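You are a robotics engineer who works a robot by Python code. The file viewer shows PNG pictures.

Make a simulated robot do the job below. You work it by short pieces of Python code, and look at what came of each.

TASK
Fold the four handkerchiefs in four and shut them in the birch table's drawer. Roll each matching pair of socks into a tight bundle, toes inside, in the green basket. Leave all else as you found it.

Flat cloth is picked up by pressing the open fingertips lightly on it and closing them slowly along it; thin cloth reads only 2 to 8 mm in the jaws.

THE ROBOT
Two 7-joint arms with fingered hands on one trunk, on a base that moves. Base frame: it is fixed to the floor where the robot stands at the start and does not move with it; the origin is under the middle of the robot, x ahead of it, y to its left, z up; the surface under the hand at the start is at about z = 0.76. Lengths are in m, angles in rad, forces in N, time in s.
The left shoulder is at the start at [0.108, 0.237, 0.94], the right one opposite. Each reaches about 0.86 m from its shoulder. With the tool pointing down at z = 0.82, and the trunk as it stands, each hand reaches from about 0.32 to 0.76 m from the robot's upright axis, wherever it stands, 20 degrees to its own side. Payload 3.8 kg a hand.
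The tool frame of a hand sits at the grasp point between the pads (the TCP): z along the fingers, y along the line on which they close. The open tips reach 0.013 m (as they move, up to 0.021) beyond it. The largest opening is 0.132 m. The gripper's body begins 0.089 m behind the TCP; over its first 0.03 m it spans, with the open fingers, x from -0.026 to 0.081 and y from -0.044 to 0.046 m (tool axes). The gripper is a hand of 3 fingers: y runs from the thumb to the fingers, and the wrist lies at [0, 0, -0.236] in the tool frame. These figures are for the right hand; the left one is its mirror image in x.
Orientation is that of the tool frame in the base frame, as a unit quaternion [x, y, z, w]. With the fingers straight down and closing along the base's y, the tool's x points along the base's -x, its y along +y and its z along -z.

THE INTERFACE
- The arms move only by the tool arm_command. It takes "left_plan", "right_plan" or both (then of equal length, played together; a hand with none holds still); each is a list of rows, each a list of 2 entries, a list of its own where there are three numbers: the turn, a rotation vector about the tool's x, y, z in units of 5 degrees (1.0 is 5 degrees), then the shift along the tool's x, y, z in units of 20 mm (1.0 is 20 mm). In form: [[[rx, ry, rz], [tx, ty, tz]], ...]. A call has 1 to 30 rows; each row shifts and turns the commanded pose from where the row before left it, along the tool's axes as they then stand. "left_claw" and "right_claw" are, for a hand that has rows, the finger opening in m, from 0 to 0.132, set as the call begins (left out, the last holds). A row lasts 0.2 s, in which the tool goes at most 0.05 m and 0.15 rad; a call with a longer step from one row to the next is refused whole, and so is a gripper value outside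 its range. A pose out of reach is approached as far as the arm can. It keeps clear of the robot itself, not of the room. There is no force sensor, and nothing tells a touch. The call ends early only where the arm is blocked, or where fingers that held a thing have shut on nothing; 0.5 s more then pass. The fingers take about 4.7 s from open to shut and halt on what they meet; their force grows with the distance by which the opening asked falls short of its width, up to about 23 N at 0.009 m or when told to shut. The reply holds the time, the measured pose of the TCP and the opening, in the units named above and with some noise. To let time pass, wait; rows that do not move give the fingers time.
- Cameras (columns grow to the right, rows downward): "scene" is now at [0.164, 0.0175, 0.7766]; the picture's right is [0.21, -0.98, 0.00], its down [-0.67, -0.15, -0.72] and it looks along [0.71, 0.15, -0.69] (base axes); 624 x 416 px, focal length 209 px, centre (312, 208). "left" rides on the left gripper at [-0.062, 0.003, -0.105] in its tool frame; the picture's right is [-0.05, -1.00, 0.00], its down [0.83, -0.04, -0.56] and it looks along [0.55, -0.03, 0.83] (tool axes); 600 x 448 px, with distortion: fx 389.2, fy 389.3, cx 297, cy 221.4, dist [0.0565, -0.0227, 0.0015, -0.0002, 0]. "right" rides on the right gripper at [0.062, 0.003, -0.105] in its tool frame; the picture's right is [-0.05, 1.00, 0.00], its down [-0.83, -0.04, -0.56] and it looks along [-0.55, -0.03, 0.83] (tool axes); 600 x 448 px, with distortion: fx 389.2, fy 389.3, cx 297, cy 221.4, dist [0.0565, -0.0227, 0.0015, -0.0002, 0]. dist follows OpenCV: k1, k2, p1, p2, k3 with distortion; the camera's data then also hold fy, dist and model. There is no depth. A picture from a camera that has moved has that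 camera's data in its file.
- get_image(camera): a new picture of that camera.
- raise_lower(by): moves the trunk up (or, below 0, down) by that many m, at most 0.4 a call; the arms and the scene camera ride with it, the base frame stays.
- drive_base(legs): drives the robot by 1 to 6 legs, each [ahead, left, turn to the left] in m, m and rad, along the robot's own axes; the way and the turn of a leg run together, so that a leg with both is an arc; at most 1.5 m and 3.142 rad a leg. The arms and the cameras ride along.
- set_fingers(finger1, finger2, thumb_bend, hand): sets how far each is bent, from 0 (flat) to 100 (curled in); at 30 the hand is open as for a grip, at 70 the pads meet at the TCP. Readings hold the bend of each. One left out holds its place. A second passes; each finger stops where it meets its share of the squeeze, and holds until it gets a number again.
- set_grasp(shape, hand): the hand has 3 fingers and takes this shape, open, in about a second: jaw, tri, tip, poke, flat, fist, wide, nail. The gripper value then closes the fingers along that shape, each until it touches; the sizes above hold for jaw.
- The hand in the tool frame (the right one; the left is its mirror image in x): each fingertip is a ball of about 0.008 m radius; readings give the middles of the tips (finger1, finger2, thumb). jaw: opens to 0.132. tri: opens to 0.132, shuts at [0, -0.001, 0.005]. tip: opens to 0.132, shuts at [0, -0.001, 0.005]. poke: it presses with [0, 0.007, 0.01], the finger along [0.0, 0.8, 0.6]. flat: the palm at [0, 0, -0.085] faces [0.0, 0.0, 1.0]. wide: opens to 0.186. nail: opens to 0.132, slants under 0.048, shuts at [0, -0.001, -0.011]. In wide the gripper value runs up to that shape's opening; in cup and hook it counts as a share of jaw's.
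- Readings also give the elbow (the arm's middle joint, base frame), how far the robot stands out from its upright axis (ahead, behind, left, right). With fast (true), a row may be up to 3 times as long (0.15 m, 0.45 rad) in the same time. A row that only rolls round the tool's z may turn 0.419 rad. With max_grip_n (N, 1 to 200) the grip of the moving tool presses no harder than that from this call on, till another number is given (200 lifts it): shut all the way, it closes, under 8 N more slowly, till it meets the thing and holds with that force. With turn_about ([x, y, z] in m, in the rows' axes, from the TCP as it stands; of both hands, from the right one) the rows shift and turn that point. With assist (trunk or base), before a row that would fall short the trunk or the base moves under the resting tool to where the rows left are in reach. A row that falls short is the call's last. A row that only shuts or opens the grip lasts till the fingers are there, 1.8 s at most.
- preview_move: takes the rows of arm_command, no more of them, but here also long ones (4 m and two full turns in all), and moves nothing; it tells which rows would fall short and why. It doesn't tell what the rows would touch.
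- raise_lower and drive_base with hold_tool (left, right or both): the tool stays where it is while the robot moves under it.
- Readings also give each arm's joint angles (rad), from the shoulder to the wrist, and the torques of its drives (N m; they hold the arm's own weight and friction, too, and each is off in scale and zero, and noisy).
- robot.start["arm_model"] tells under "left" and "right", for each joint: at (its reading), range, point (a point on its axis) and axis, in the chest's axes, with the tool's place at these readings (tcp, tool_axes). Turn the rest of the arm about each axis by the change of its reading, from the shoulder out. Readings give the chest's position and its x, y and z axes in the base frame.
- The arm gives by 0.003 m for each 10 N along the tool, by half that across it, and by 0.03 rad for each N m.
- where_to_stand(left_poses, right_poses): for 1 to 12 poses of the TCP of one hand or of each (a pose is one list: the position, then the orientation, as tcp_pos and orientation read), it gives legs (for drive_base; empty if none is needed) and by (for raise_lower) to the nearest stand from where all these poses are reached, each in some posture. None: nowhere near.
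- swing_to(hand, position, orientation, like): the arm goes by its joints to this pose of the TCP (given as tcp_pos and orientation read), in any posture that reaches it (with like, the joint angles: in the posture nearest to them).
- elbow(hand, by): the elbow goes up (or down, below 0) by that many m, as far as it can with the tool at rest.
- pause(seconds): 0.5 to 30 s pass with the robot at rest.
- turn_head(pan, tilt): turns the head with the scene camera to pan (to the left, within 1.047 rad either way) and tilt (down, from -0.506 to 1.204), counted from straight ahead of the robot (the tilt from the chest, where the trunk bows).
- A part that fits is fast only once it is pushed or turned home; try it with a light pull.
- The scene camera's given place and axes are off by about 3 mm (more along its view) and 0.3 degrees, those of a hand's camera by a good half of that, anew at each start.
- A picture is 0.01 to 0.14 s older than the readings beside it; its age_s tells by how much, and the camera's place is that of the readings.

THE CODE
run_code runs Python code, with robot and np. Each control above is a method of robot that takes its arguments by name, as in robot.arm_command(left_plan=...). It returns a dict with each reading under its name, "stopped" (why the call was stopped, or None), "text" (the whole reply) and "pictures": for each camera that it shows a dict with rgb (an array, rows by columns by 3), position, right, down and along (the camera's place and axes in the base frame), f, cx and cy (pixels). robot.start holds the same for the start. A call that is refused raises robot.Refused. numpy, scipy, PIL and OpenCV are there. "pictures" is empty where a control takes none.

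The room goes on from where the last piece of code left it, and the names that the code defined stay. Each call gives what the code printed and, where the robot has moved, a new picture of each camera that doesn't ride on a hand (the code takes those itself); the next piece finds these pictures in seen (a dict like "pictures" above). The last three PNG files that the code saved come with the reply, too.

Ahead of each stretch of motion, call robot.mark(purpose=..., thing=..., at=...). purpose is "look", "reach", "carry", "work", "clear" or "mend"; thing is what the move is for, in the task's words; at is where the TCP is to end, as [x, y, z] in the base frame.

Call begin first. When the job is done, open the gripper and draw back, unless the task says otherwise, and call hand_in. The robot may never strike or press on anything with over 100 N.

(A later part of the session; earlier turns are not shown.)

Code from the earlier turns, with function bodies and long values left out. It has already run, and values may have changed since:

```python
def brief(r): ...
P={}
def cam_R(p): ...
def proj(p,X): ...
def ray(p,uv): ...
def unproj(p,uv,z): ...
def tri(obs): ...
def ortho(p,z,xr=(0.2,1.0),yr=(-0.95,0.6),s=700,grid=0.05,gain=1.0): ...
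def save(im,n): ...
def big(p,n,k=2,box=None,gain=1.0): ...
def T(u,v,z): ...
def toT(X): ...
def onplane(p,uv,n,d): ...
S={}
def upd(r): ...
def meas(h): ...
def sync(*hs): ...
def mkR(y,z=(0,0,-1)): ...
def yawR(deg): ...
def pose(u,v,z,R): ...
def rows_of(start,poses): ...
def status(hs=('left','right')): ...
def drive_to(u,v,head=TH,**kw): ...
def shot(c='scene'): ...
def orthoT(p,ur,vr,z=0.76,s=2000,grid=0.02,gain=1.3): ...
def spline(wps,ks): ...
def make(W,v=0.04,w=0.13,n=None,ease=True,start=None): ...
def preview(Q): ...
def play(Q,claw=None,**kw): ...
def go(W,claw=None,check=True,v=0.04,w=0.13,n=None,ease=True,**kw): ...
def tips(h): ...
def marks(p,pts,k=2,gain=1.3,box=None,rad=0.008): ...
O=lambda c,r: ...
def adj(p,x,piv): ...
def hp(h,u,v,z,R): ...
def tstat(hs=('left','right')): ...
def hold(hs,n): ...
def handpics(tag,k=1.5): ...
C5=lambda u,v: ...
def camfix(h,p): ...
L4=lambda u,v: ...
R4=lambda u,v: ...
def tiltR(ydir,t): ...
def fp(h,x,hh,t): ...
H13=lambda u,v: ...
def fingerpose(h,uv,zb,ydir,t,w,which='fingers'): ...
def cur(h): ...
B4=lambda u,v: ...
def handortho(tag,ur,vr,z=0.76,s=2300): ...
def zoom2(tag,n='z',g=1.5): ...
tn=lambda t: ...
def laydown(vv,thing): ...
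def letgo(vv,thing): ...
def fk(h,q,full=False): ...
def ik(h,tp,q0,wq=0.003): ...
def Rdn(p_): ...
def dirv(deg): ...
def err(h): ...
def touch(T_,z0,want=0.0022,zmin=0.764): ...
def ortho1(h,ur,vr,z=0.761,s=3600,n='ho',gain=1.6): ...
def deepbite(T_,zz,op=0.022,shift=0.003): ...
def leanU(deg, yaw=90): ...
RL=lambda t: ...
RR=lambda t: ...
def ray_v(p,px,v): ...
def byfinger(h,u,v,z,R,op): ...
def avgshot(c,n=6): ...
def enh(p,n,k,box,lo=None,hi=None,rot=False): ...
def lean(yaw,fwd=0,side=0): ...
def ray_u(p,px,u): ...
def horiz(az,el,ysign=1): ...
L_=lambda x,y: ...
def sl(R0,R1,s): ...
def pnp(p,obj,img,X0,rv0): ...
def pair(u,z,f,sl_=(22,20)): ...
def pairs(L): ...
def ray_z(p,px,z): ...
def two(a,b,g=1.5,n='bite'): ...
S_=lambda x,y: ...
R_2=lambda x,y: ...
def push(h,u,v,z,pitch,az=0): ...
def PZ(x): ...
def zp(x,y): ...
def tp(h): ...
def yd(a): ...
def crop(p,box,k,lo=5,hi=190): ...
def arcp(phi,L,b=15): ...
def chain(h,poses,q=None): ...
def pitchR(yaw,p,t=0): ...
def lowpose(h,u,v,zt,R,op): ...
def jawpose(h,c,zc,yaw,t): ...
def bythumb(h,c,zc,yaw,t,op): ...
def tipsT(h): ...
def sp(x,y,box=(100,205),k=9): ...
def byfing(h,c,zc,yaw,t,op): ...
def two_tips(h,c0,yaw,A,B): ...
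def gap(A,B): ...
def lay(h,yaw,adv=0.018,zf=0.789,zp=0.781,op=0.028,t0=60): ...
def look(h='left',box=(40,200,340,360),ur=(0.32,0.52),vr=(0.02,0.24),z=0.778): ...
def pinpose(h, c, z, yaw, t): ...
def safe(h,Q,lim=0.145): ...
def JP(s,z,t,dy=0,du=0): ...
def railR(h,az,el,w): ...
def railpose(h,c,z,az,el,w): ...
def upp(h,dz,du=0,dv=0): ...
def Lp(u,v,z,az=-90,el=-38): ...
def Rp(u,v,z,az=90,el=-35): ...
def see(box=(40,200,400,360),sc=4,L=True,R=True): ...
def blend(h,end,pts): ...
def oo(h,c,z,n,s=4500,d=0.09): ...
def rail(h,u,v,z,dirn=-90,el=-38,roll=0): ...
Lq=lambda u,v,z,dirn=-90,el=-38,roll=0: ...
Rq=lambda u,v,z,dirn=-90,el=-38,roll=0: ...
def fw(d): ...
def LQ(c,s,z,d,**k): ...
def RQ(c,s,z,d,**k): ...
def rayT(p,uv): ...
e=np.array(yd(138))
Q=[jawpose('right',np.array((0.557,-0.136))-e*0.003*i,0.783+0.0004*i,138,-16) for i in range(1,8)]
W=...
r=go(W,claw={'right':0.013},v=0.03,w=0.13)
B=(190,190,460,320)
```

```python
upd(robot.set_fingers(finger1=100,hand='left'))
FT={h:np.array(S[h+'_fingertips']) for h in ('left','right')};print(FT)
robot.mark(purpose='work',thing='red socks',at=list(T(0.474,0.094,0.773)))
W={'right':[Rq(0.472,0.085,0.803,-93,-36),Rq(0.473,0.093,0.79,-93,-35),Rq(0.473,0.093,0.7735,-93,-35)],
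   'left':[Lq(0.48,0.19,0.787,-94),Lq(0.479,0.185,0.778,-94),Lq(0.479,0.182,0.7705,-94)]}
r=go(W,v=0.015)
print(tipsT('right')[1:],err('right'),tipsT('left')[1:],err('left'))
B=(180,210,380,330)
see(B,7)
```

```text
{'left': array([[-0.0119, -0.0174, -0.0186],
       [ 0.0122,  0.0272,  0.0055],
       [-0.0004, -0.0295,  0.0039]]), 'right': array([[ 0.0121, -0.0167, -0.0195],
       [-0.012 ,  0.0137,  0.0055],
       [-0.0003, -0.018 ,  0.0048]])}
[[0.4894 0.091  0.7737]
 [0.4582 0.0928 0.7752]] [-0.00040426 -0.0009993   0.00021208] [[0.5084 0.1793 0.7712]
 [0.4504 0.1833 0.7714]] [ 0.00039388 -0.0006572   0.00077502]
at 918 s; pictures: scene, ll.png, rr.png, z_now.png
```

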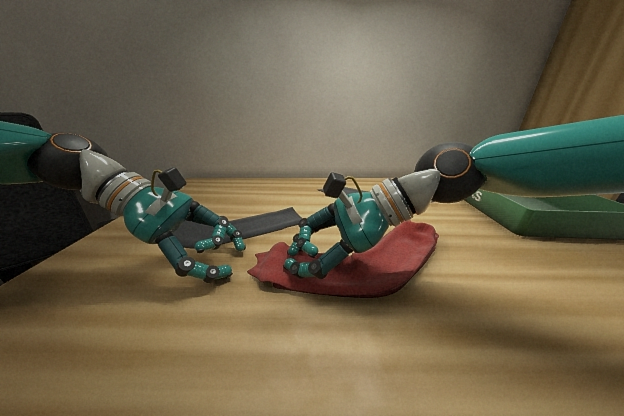

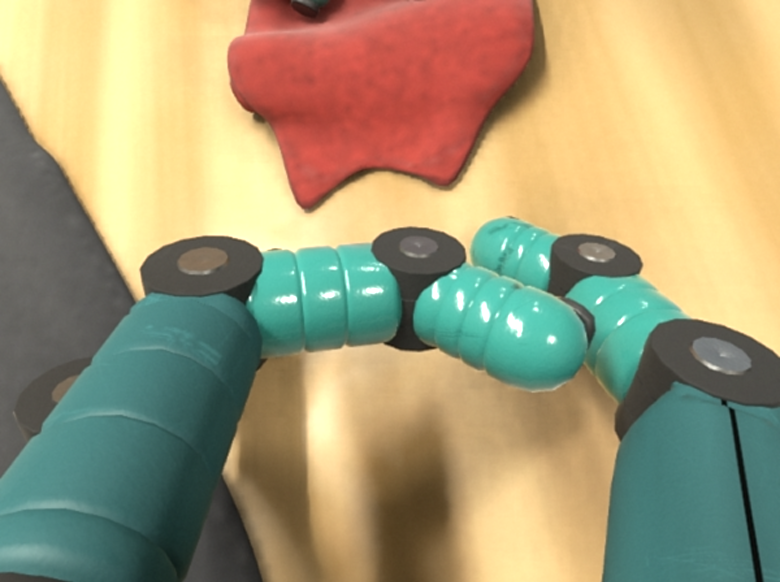

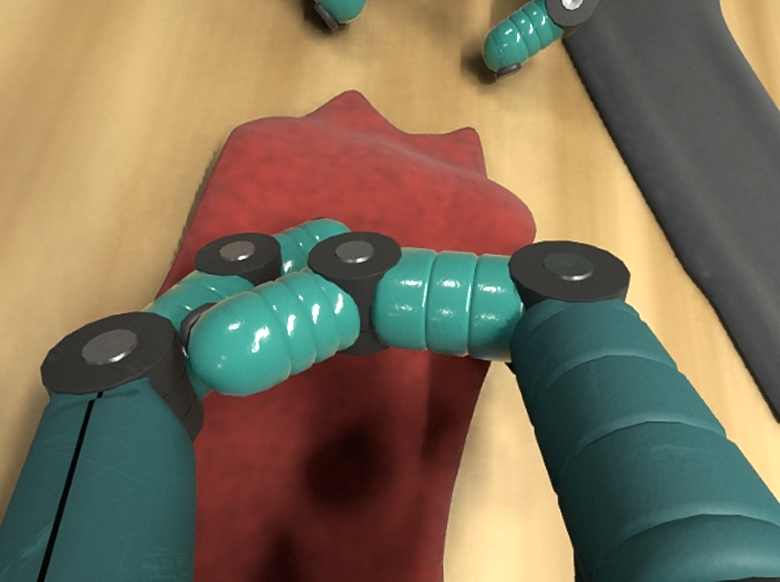

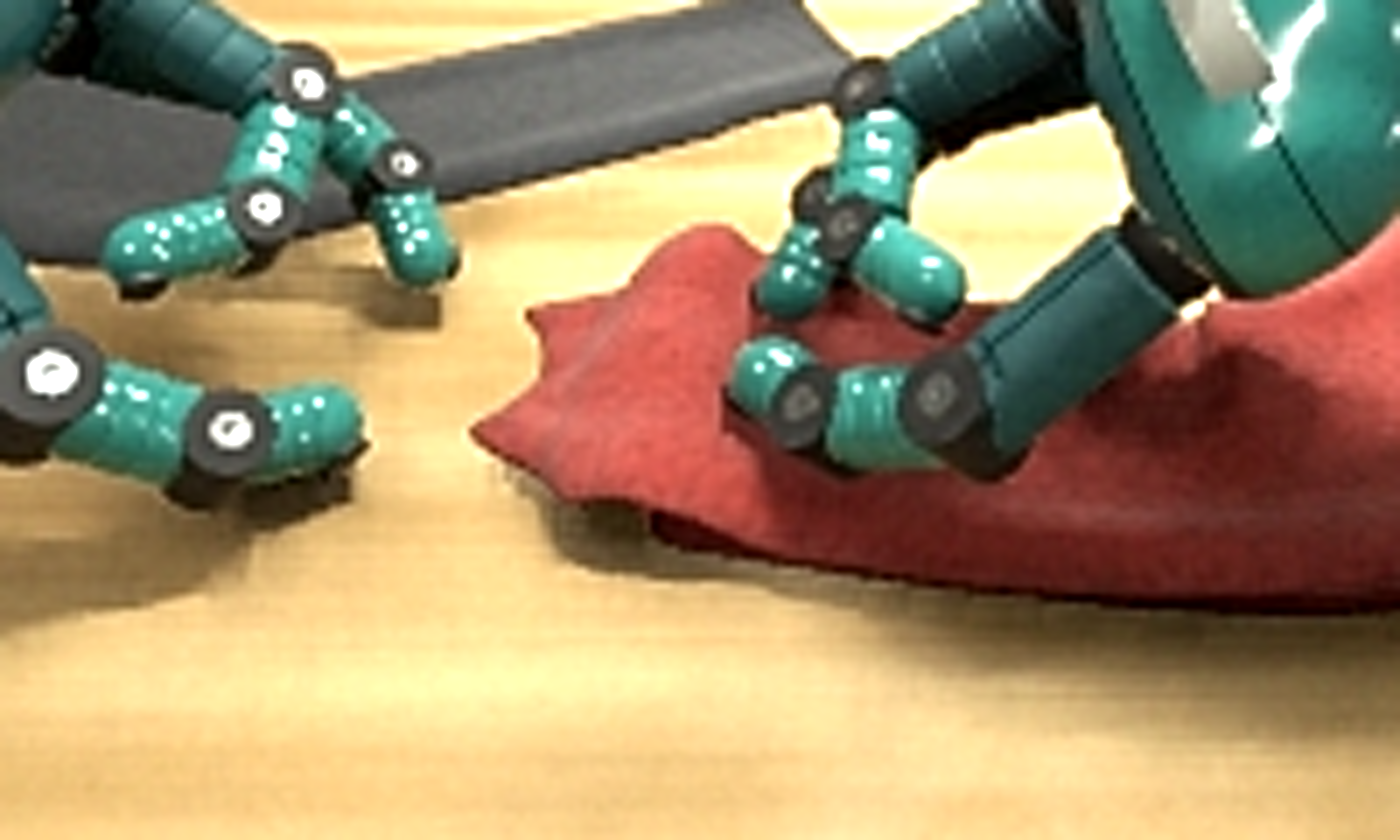

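```python
def RW(u,v,z,w,az=86,el=-45): return railpose('right',(u,v),z,az,el,w)
W={'right':[RW(0.474,0.098,0.797,0.035,el=-38),RW(0.478,0.135,0.797,0.045),RW(0.479,0.1445,0.782,0.046),RW(0.479,0.1445,0.7678,0.046)],
   'left':[Lq(0.479,0.186,0.776,-94),Lq(0.479,0.192,0.782,-94),Lq(0.479,0.196,0.786,-94),Lq(0.479,0.198,0.788,-94)]}
Q=make(W,0.012,0.1)
play({h:q[:2] for h,q in Q.items()});play({h:q[2:] for h,q in Q.items()},{'right':0.028})
print(tipsT('right'),err('right'),S['right_fingertips'])
see(B,7,R=False)
```

```text
[[0.4901 0.1571 0.7833]
 [0.495  0.1399 0.7674]
 [0.4599 0.143  0.7702]] [-0.00029129 -0.00127168 -0.00048723] [[0.0123, 0.0155, 0.0036], [-0.0116, 0.0155, 0.003], [-0.0003, -0.0179, 0.0013]]
at 921 s; pictures: scene, ll.png, z_now.png
```

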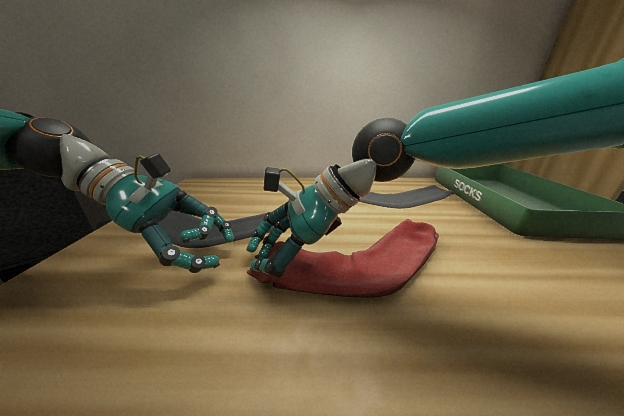

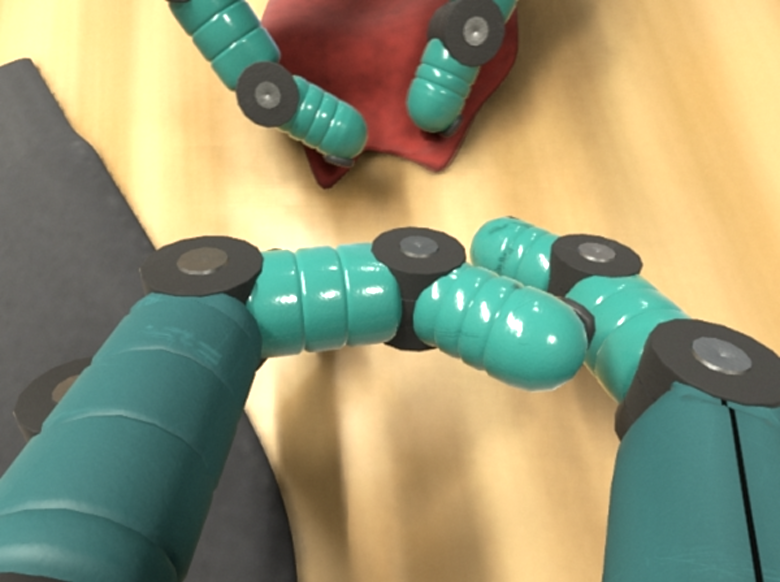

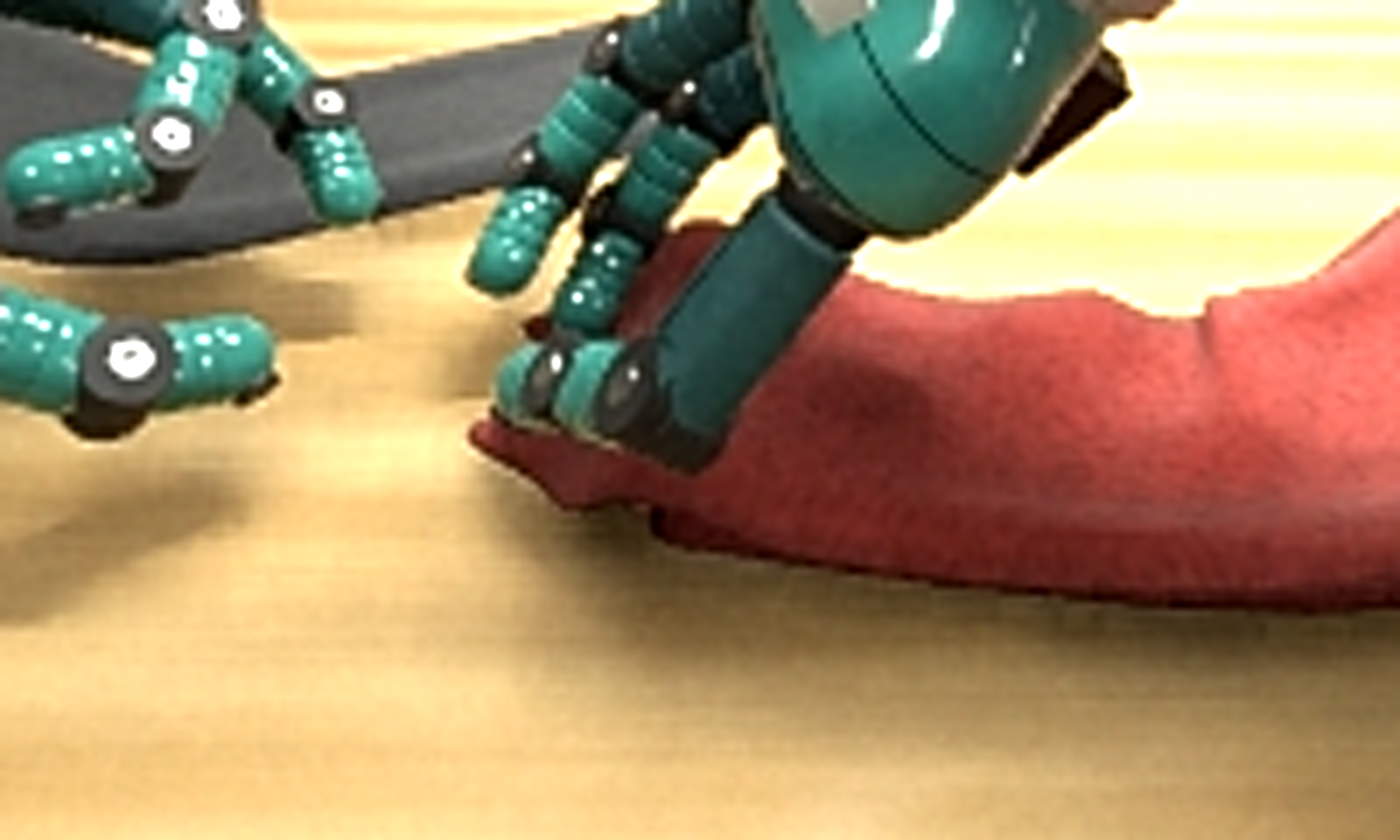

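```python
r=play({'right':[RW(0.479,0.1445,0.772,0.046)]*3},{'right':0.029})
print(S['right_fingertips'])
r=go({'right':[RW(0.479,0.1445,0.7672,0.047)]},v=0.005)
print(tipsT('right'),err('right'),S['right_fingertips'])
see(B,7,R=False)
```

```text
[[0.012, 0.0224, 0.0058], [-0.0113, 0.0214, 0.0053], [-0.0002, -0.0229, 0.0042]]
[[0.497  0.1595 0.7829]
 [0.5024 0.1424 0.7675]
 [0.455  0.1449 0.7678]] [-0.00037109 -0.00097915  0.00040725] [[0.012, 0.0224, 0.0058], [-0.0116, 0.0231, 0.0049], [-0.0002, -0.0229, 0.0042]]
at 923 s; pictures: scene, ll.png, z_now.png
```

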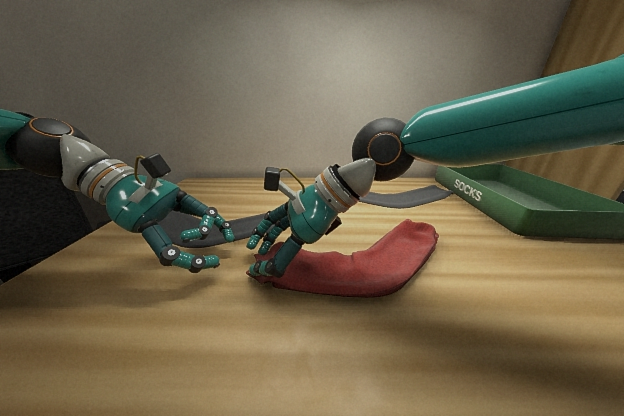

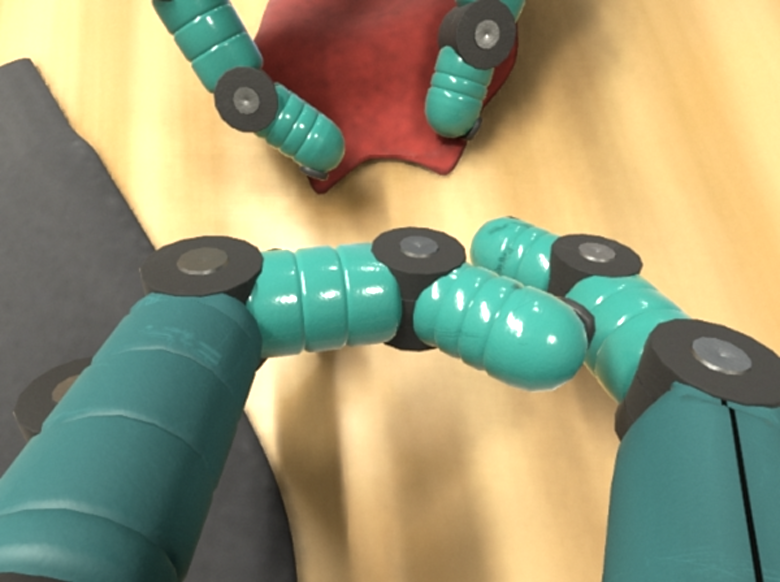

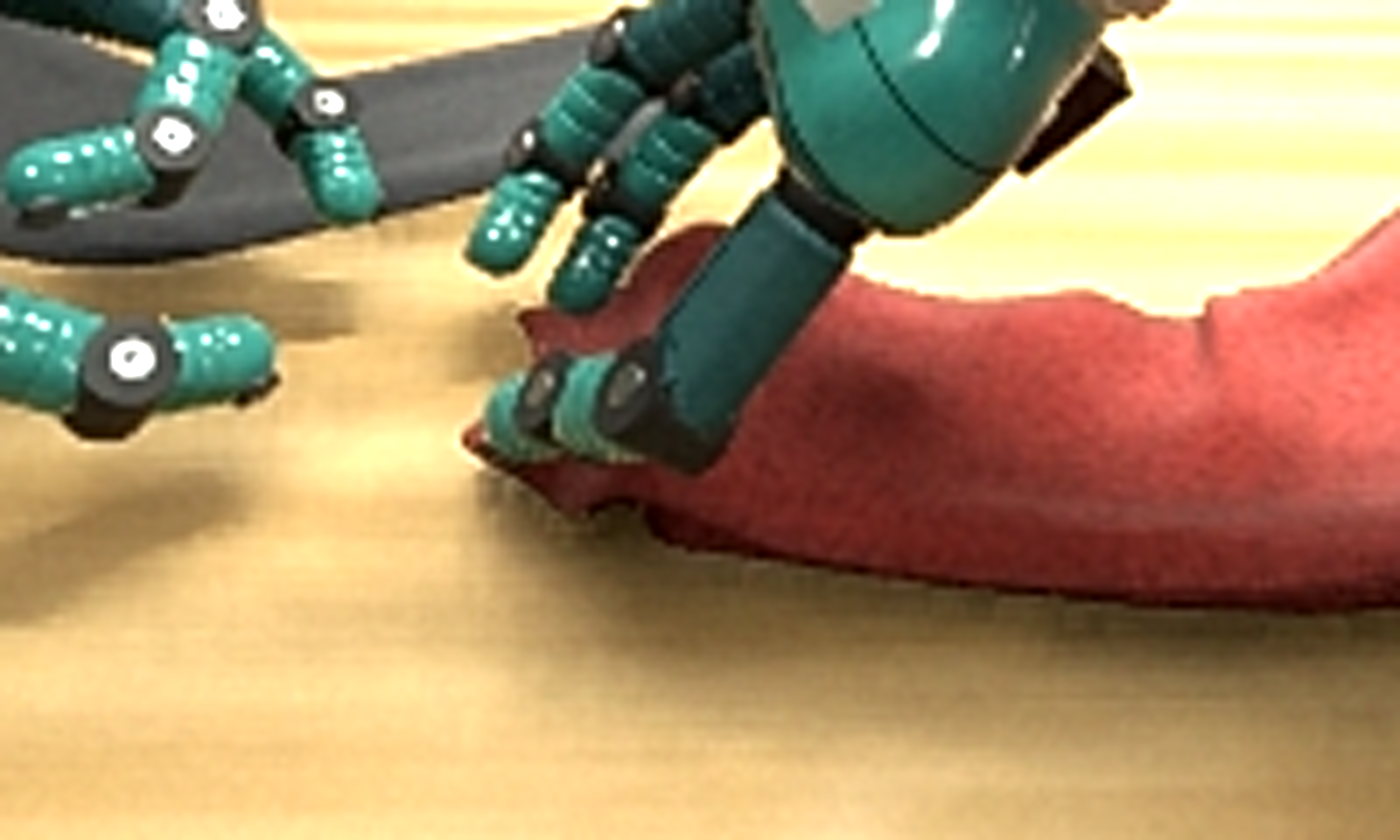

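```python
Q=[RW(0.479,0.1445,0.7672+0.0002*i,max(0.047-0.0056*(i+0.5),0.029)) for i in range(8)]
r=play({'right':safe('right',Q)},{'right':0.002})
print(tipsT('right'),err('right'),S['right_fingertips'])
r=go({'right':[RW(0.478,0.140,0.785,0.029),RW(0.477,0.128,0.799,0.029)]},v=0.008)
see(B,7,R=True)
```

```text
[[0.474  0.1566 0.7811]
 [0.4842 0.1402 0.7671]
 [0.4757 0.1461 0.7746]] [ 0.00023634 -0.0007798   0.00139775] [[0.0117, 0.0007, 0.0055], [-0.012, 0.0031, 0.0043], [-0.0002, -0.0016, 0.0027]]
at 927 s; pictures: scene, ll.png, rr.png, z_now.png
```

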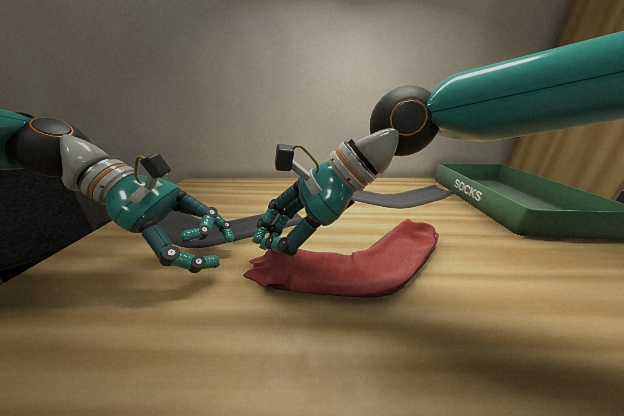

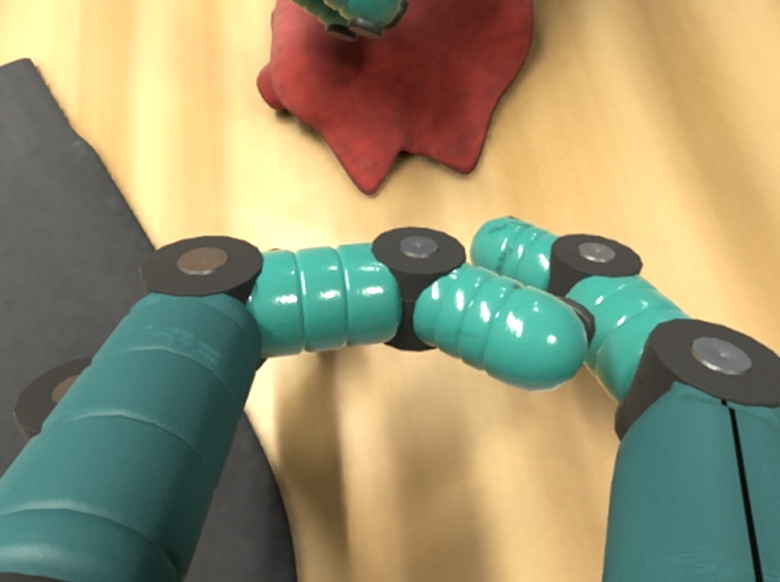

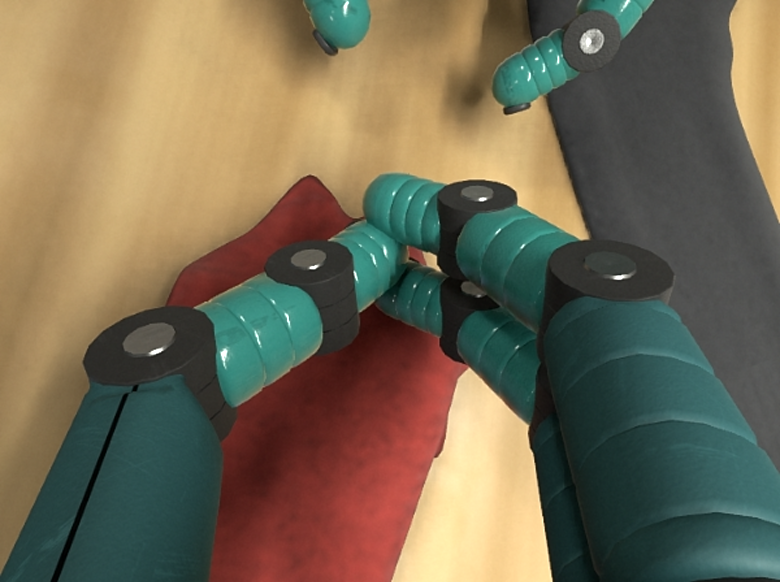

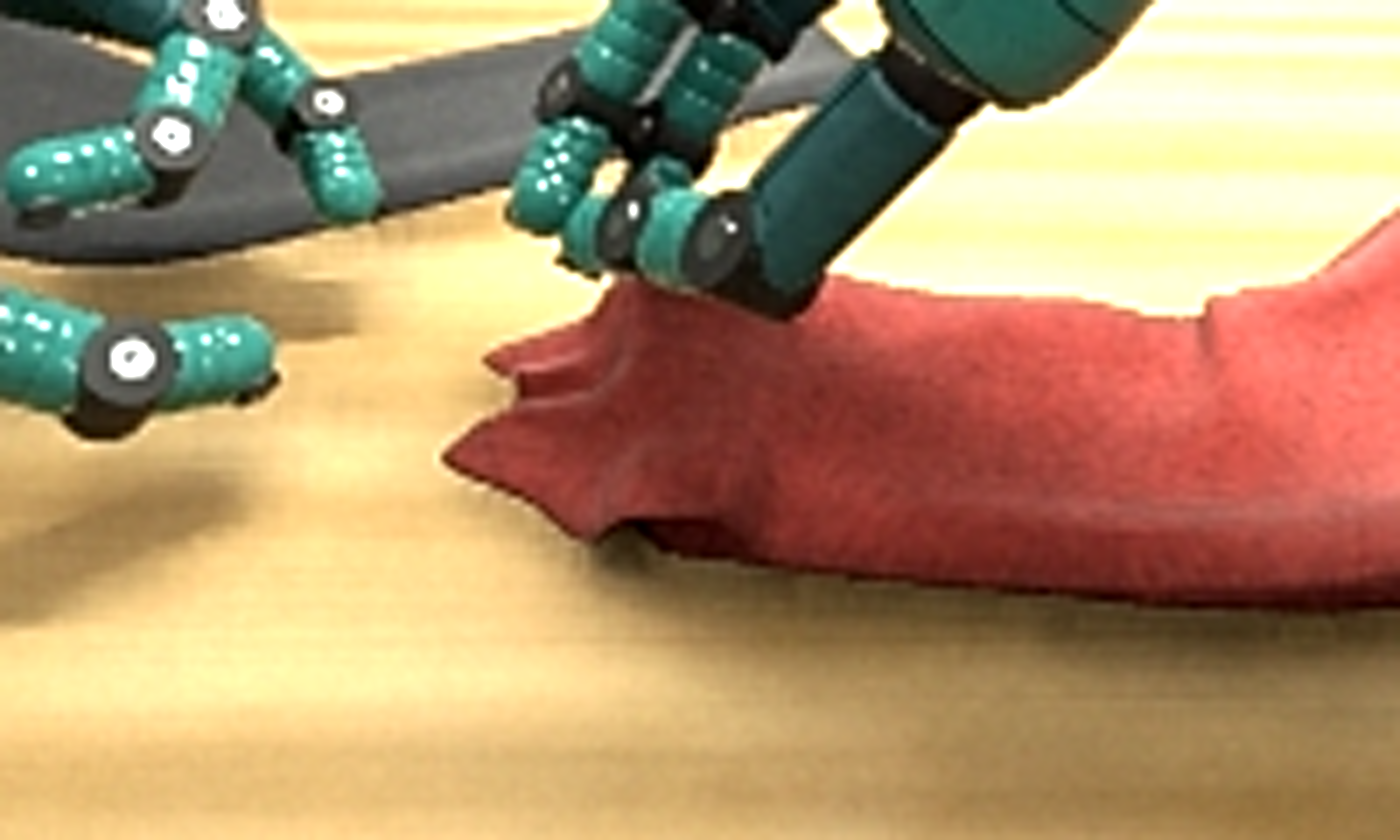

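```python
robot.mark(purpose='mend',thing='red socks',at=list(T(0.47,0.148,0.772)))
c0=(0.469,0.121);yw=88
endR=two_tips('right',c0,yw,(0,0.80),(0.055,0.797))
W={'right':blend('right',endR,[(0.474,0.135,0.815)]),'left':[Lq(0.478,0.23,0.792,-94),Lq(0.478,0.262,0.795,-94)]}
r=go(W,claw={'right':0.037},v=0.015,w=0.13)
print(tipsT('right'),S['right_fingertips'])
see(B,7,L=False,R=True);oo('right',(0.47,0.14),0.763,'hoR',d=0.06,s=6500)
```

```text
[[0.4591 0.1737 0.797 ]
 [0.4828 0.1732 0.7954]
 [0.4687 0.121  0.8012]] [[0.0118, 0.0251, 0.0049], [-0.0119, 0.0256, 0.0065], [0.0002, -0.0274, 0.0036]]
at 930 s; pictures: scene, rr.png, z_now.png, hoR.png
```

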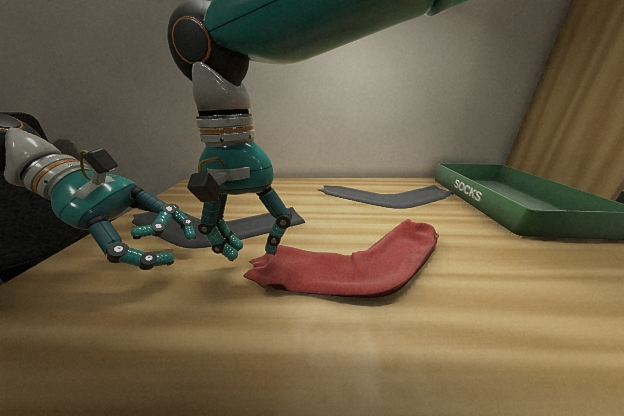

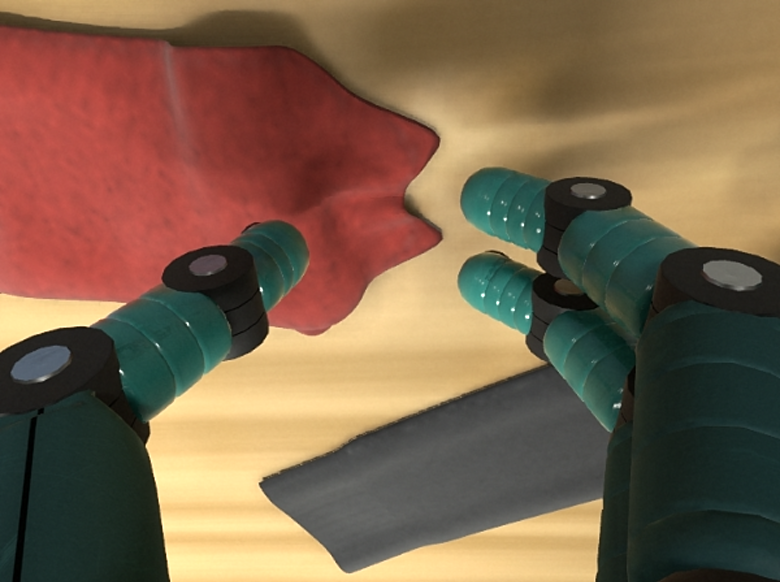

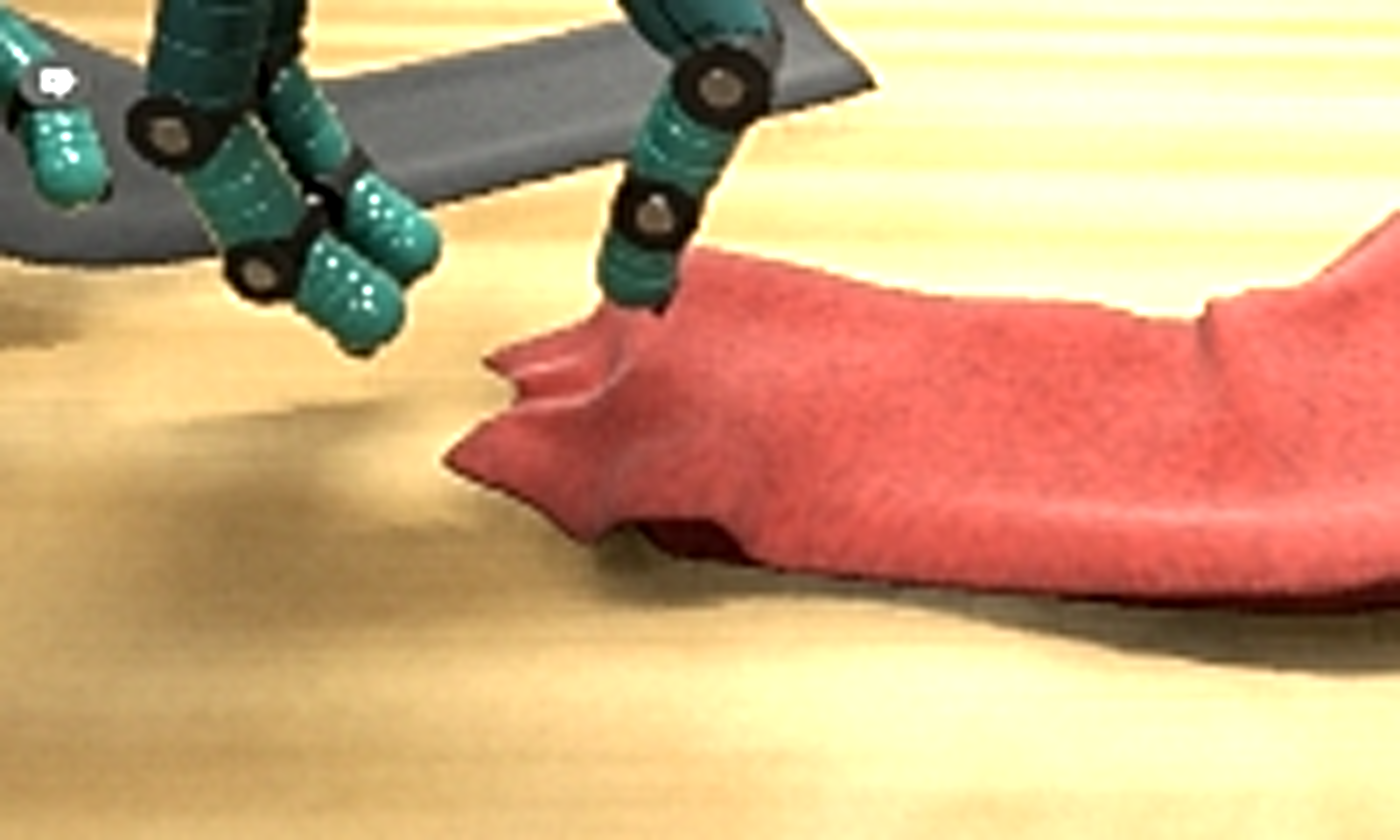

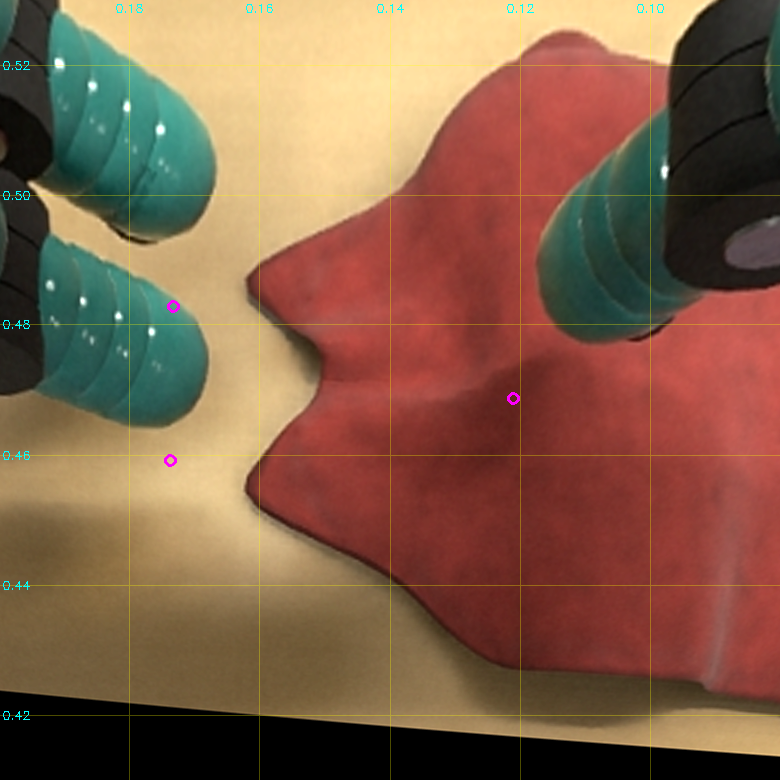

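```python
c0=(0.470,0.122)
r=go({'right':[two_tips('right',c0,yw,(0,0.774),(0.053,0.7678))]},v=0.01)
print(tipsT('right'),err('right'))
Q=[two_tips('right',c0,yw,(0,0.774-0.004*min(i,6)/6),(max(0.053-0.0056*(i+0.5),0.014),0.7678+0.0007*min(i,6)/6)) for i in range(10)]
r=play({'right':safe('right',Q)},{'right':0.002})
print(tipsT('right'),err('right'),S['right_fingertips'])
see(B,7,L=False,R=True)
```

```text
[[0.4602 0.1738 0.7685]
 [0.4838 0.174  0.7683]
 [0.4699 0.1214 0.7757]] [ 0.00013792 -0.00049526  0.00088857]
[[0.4587 0.1336 0.7687]
 [0.4829 0.1329 0.7674]
 [0.4703 0.1207 0.771 ]] [ 0.00015811 -0.00074131  0.00162888] [[0.0119, 0.0046, 0.0061], [-0.0123, 0.005, 0.0075], [-0.0002, -0.008, 0.0052]]
at 934 s; pictures: scene, rr.png, z_now.png
```

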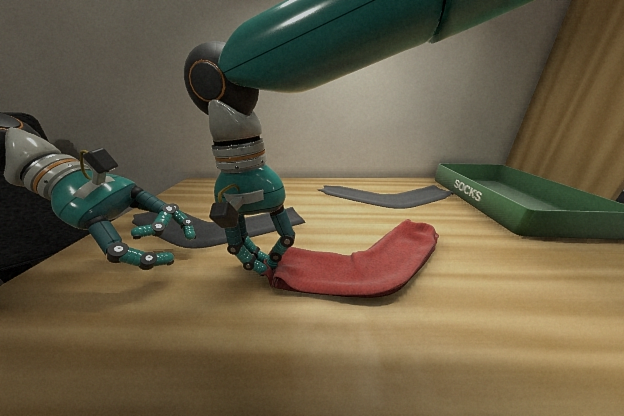

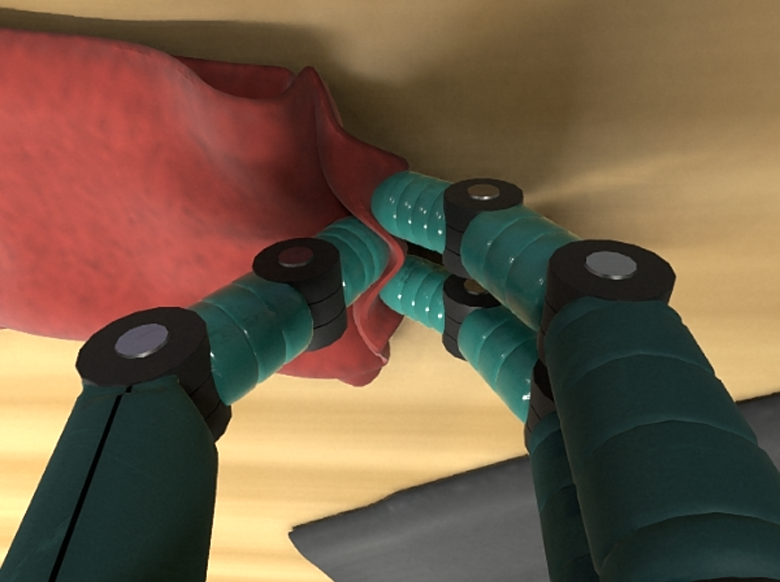

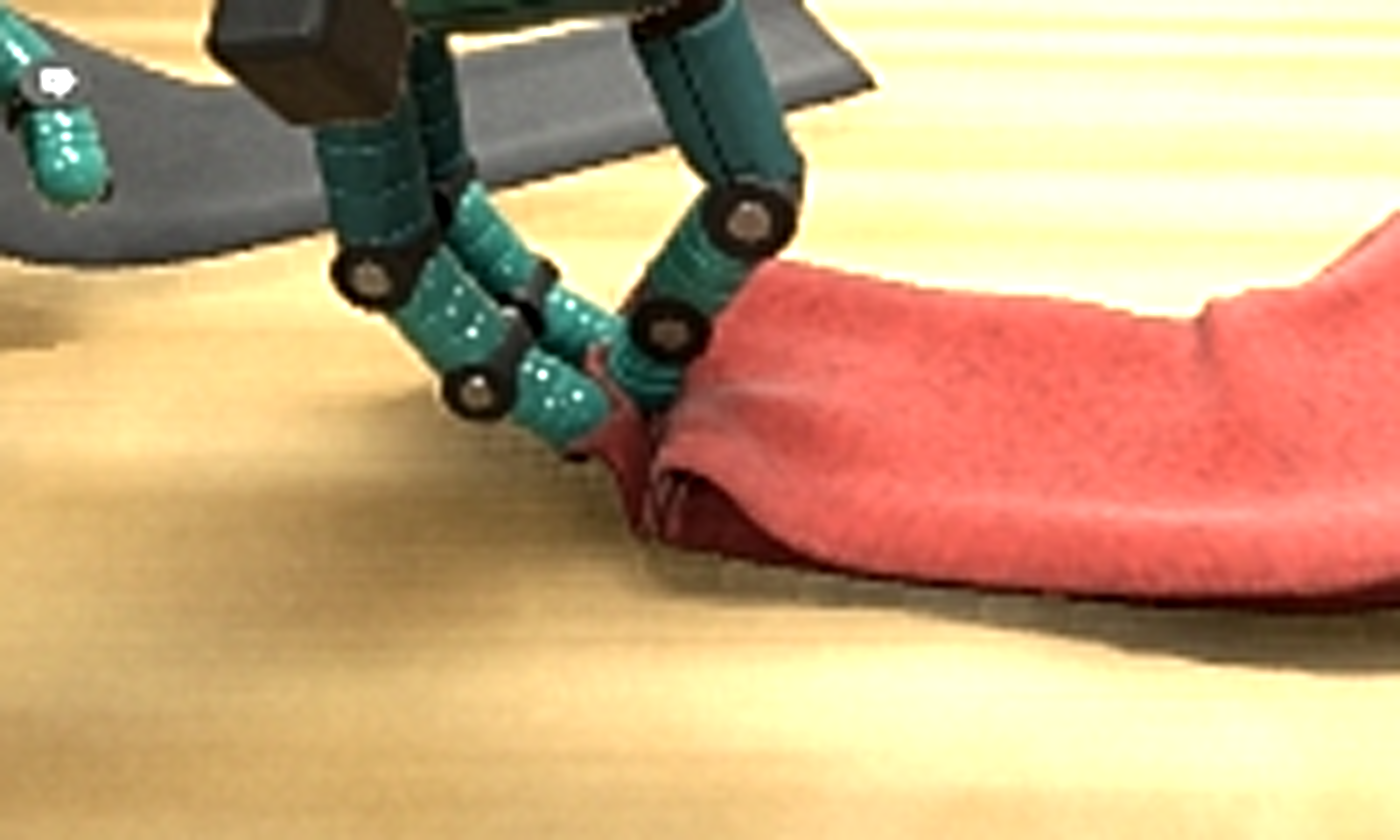

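```python
robot.mark(purpose='work',thing='red socks',at=list(T(0.468,0.07,0.783)))
FT['left']=np.array(S['left_fingertips'])
W={'right':[jawpose('right',(0.470,0.122),0.788,yw,-8),jawpose('right',(0.470,0.10),0.799,yw,-27),jawpose('right',(0.468,0.076),0.793,yw-2,-43),jawpose('right',(0.467,0.068),0.784,yw-2,-46)],
   'left':[Lq(0.478,0.25,0.797,-94),Lq(0.477,0.215,0.80,-94),Lq(0.475,0.17,0.802,-94),Lq(0.474,0.135,0.80,-94)]}
r=go(W,v=0.02,w=0.1)
print(tipsT('right'),err('right'),S['right_fingertips'])
B=(210,210,410,330)
see(B,7)
```

```text
[[0.4559 0.0724 0.7864]
 [0.4801 0.072  0.7857]
 [0.4672 0.0622 0.7793]] [ 0.00040181 -0.00110334 -0.00018563] [[0.0119, 0.0046, 0.0061], [-0.0123, 0.005, 0.0075], [-0.0001, -0.007, 0.0042]]
at 937 s; pictures: scene, ll.png, rr.png, z_now.png
```

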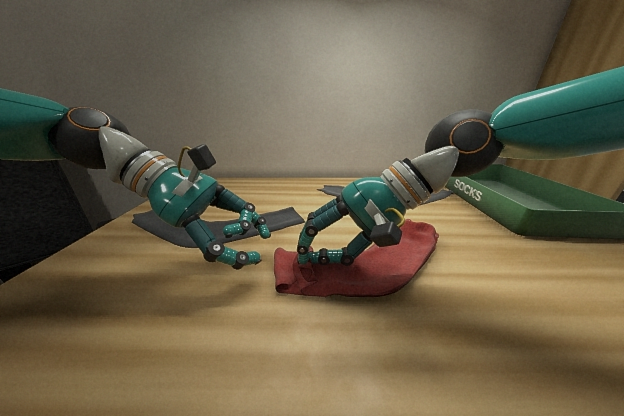

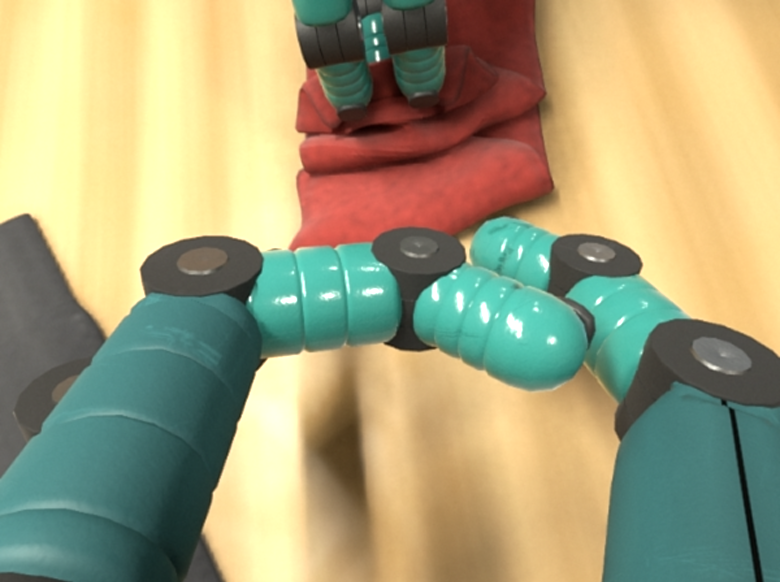

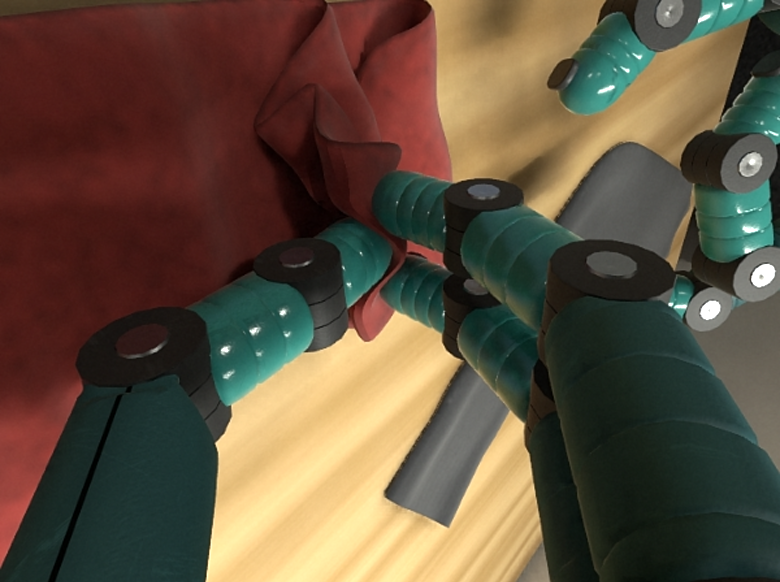

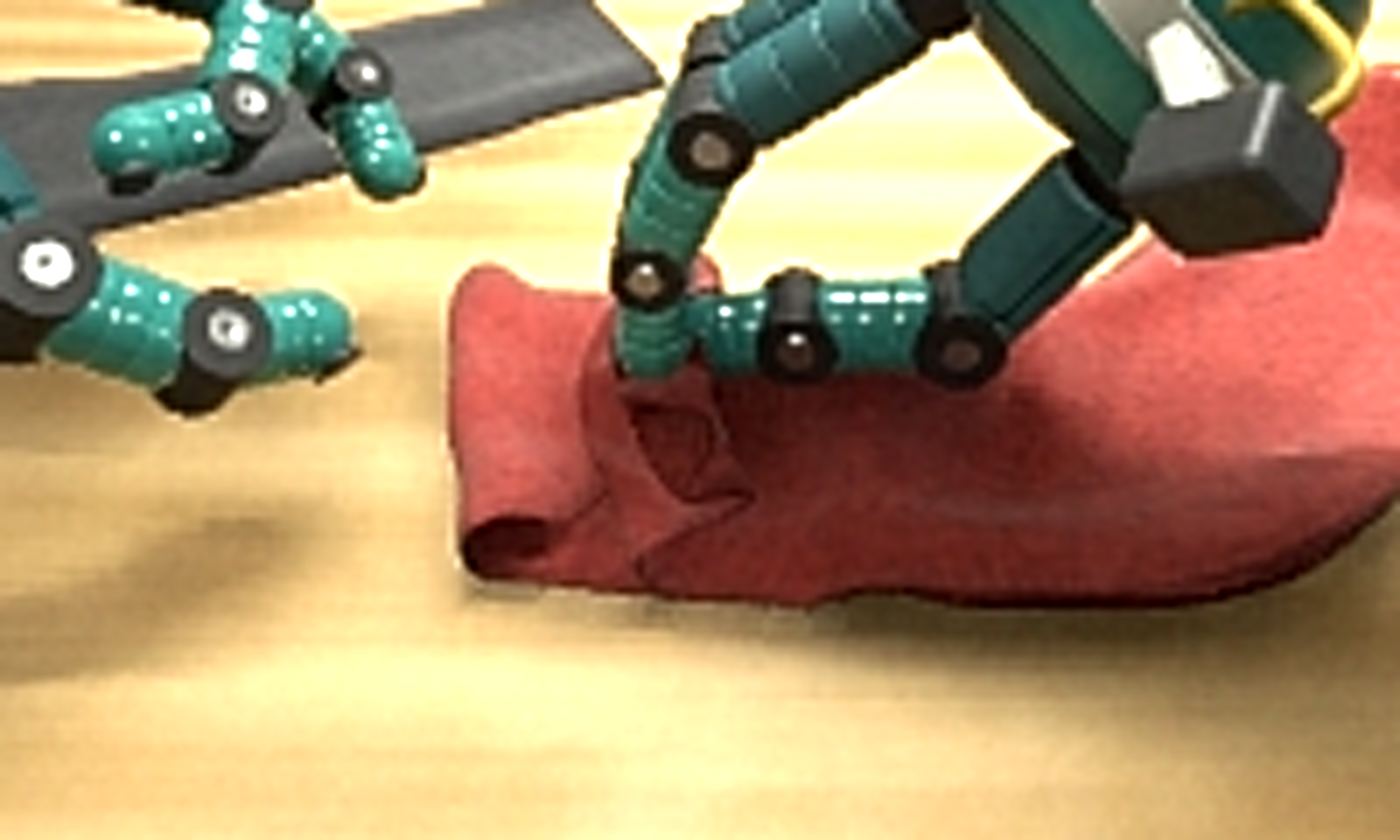

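```python
W={'right':[jawpose('right',(0.467,0.068),0.782,yw-2,-46),jawpose('right',(0.467,0.068),0.7785,yw-2,-46)],
   'left':[Lq(0.474,0.138,0.785,-91),Lq(0.474,0.135,0.7697,-91)]}
r=go(W,v=0.012)
print(err('right'),err('left'))
r=go({'left':[Lq(0.474,0.114,0.7695,-91),Lq(0.473,0.106,0.775,-91),Lq(0.472,0.098,0.785,-91)]},v=0.007)
print(tipsT('left')[1:],err('left'),err('right'))
see(B,7)
```

```text
[-0.00027227 -0.00131691  0.00021437] [-2.42513015e-05 -2.64597520e-04  1.17501871e-03]
[[0.5015 0.0971 0.7861]
 [0.4434 0.0982 0.7861]] [ 0.00043887 -0.0003198   0.00107502] [-0.00027227 -0.00131691  0.00071437]
at 941 s; pictures: scene, ll.png, rr.png, z_now.png
```

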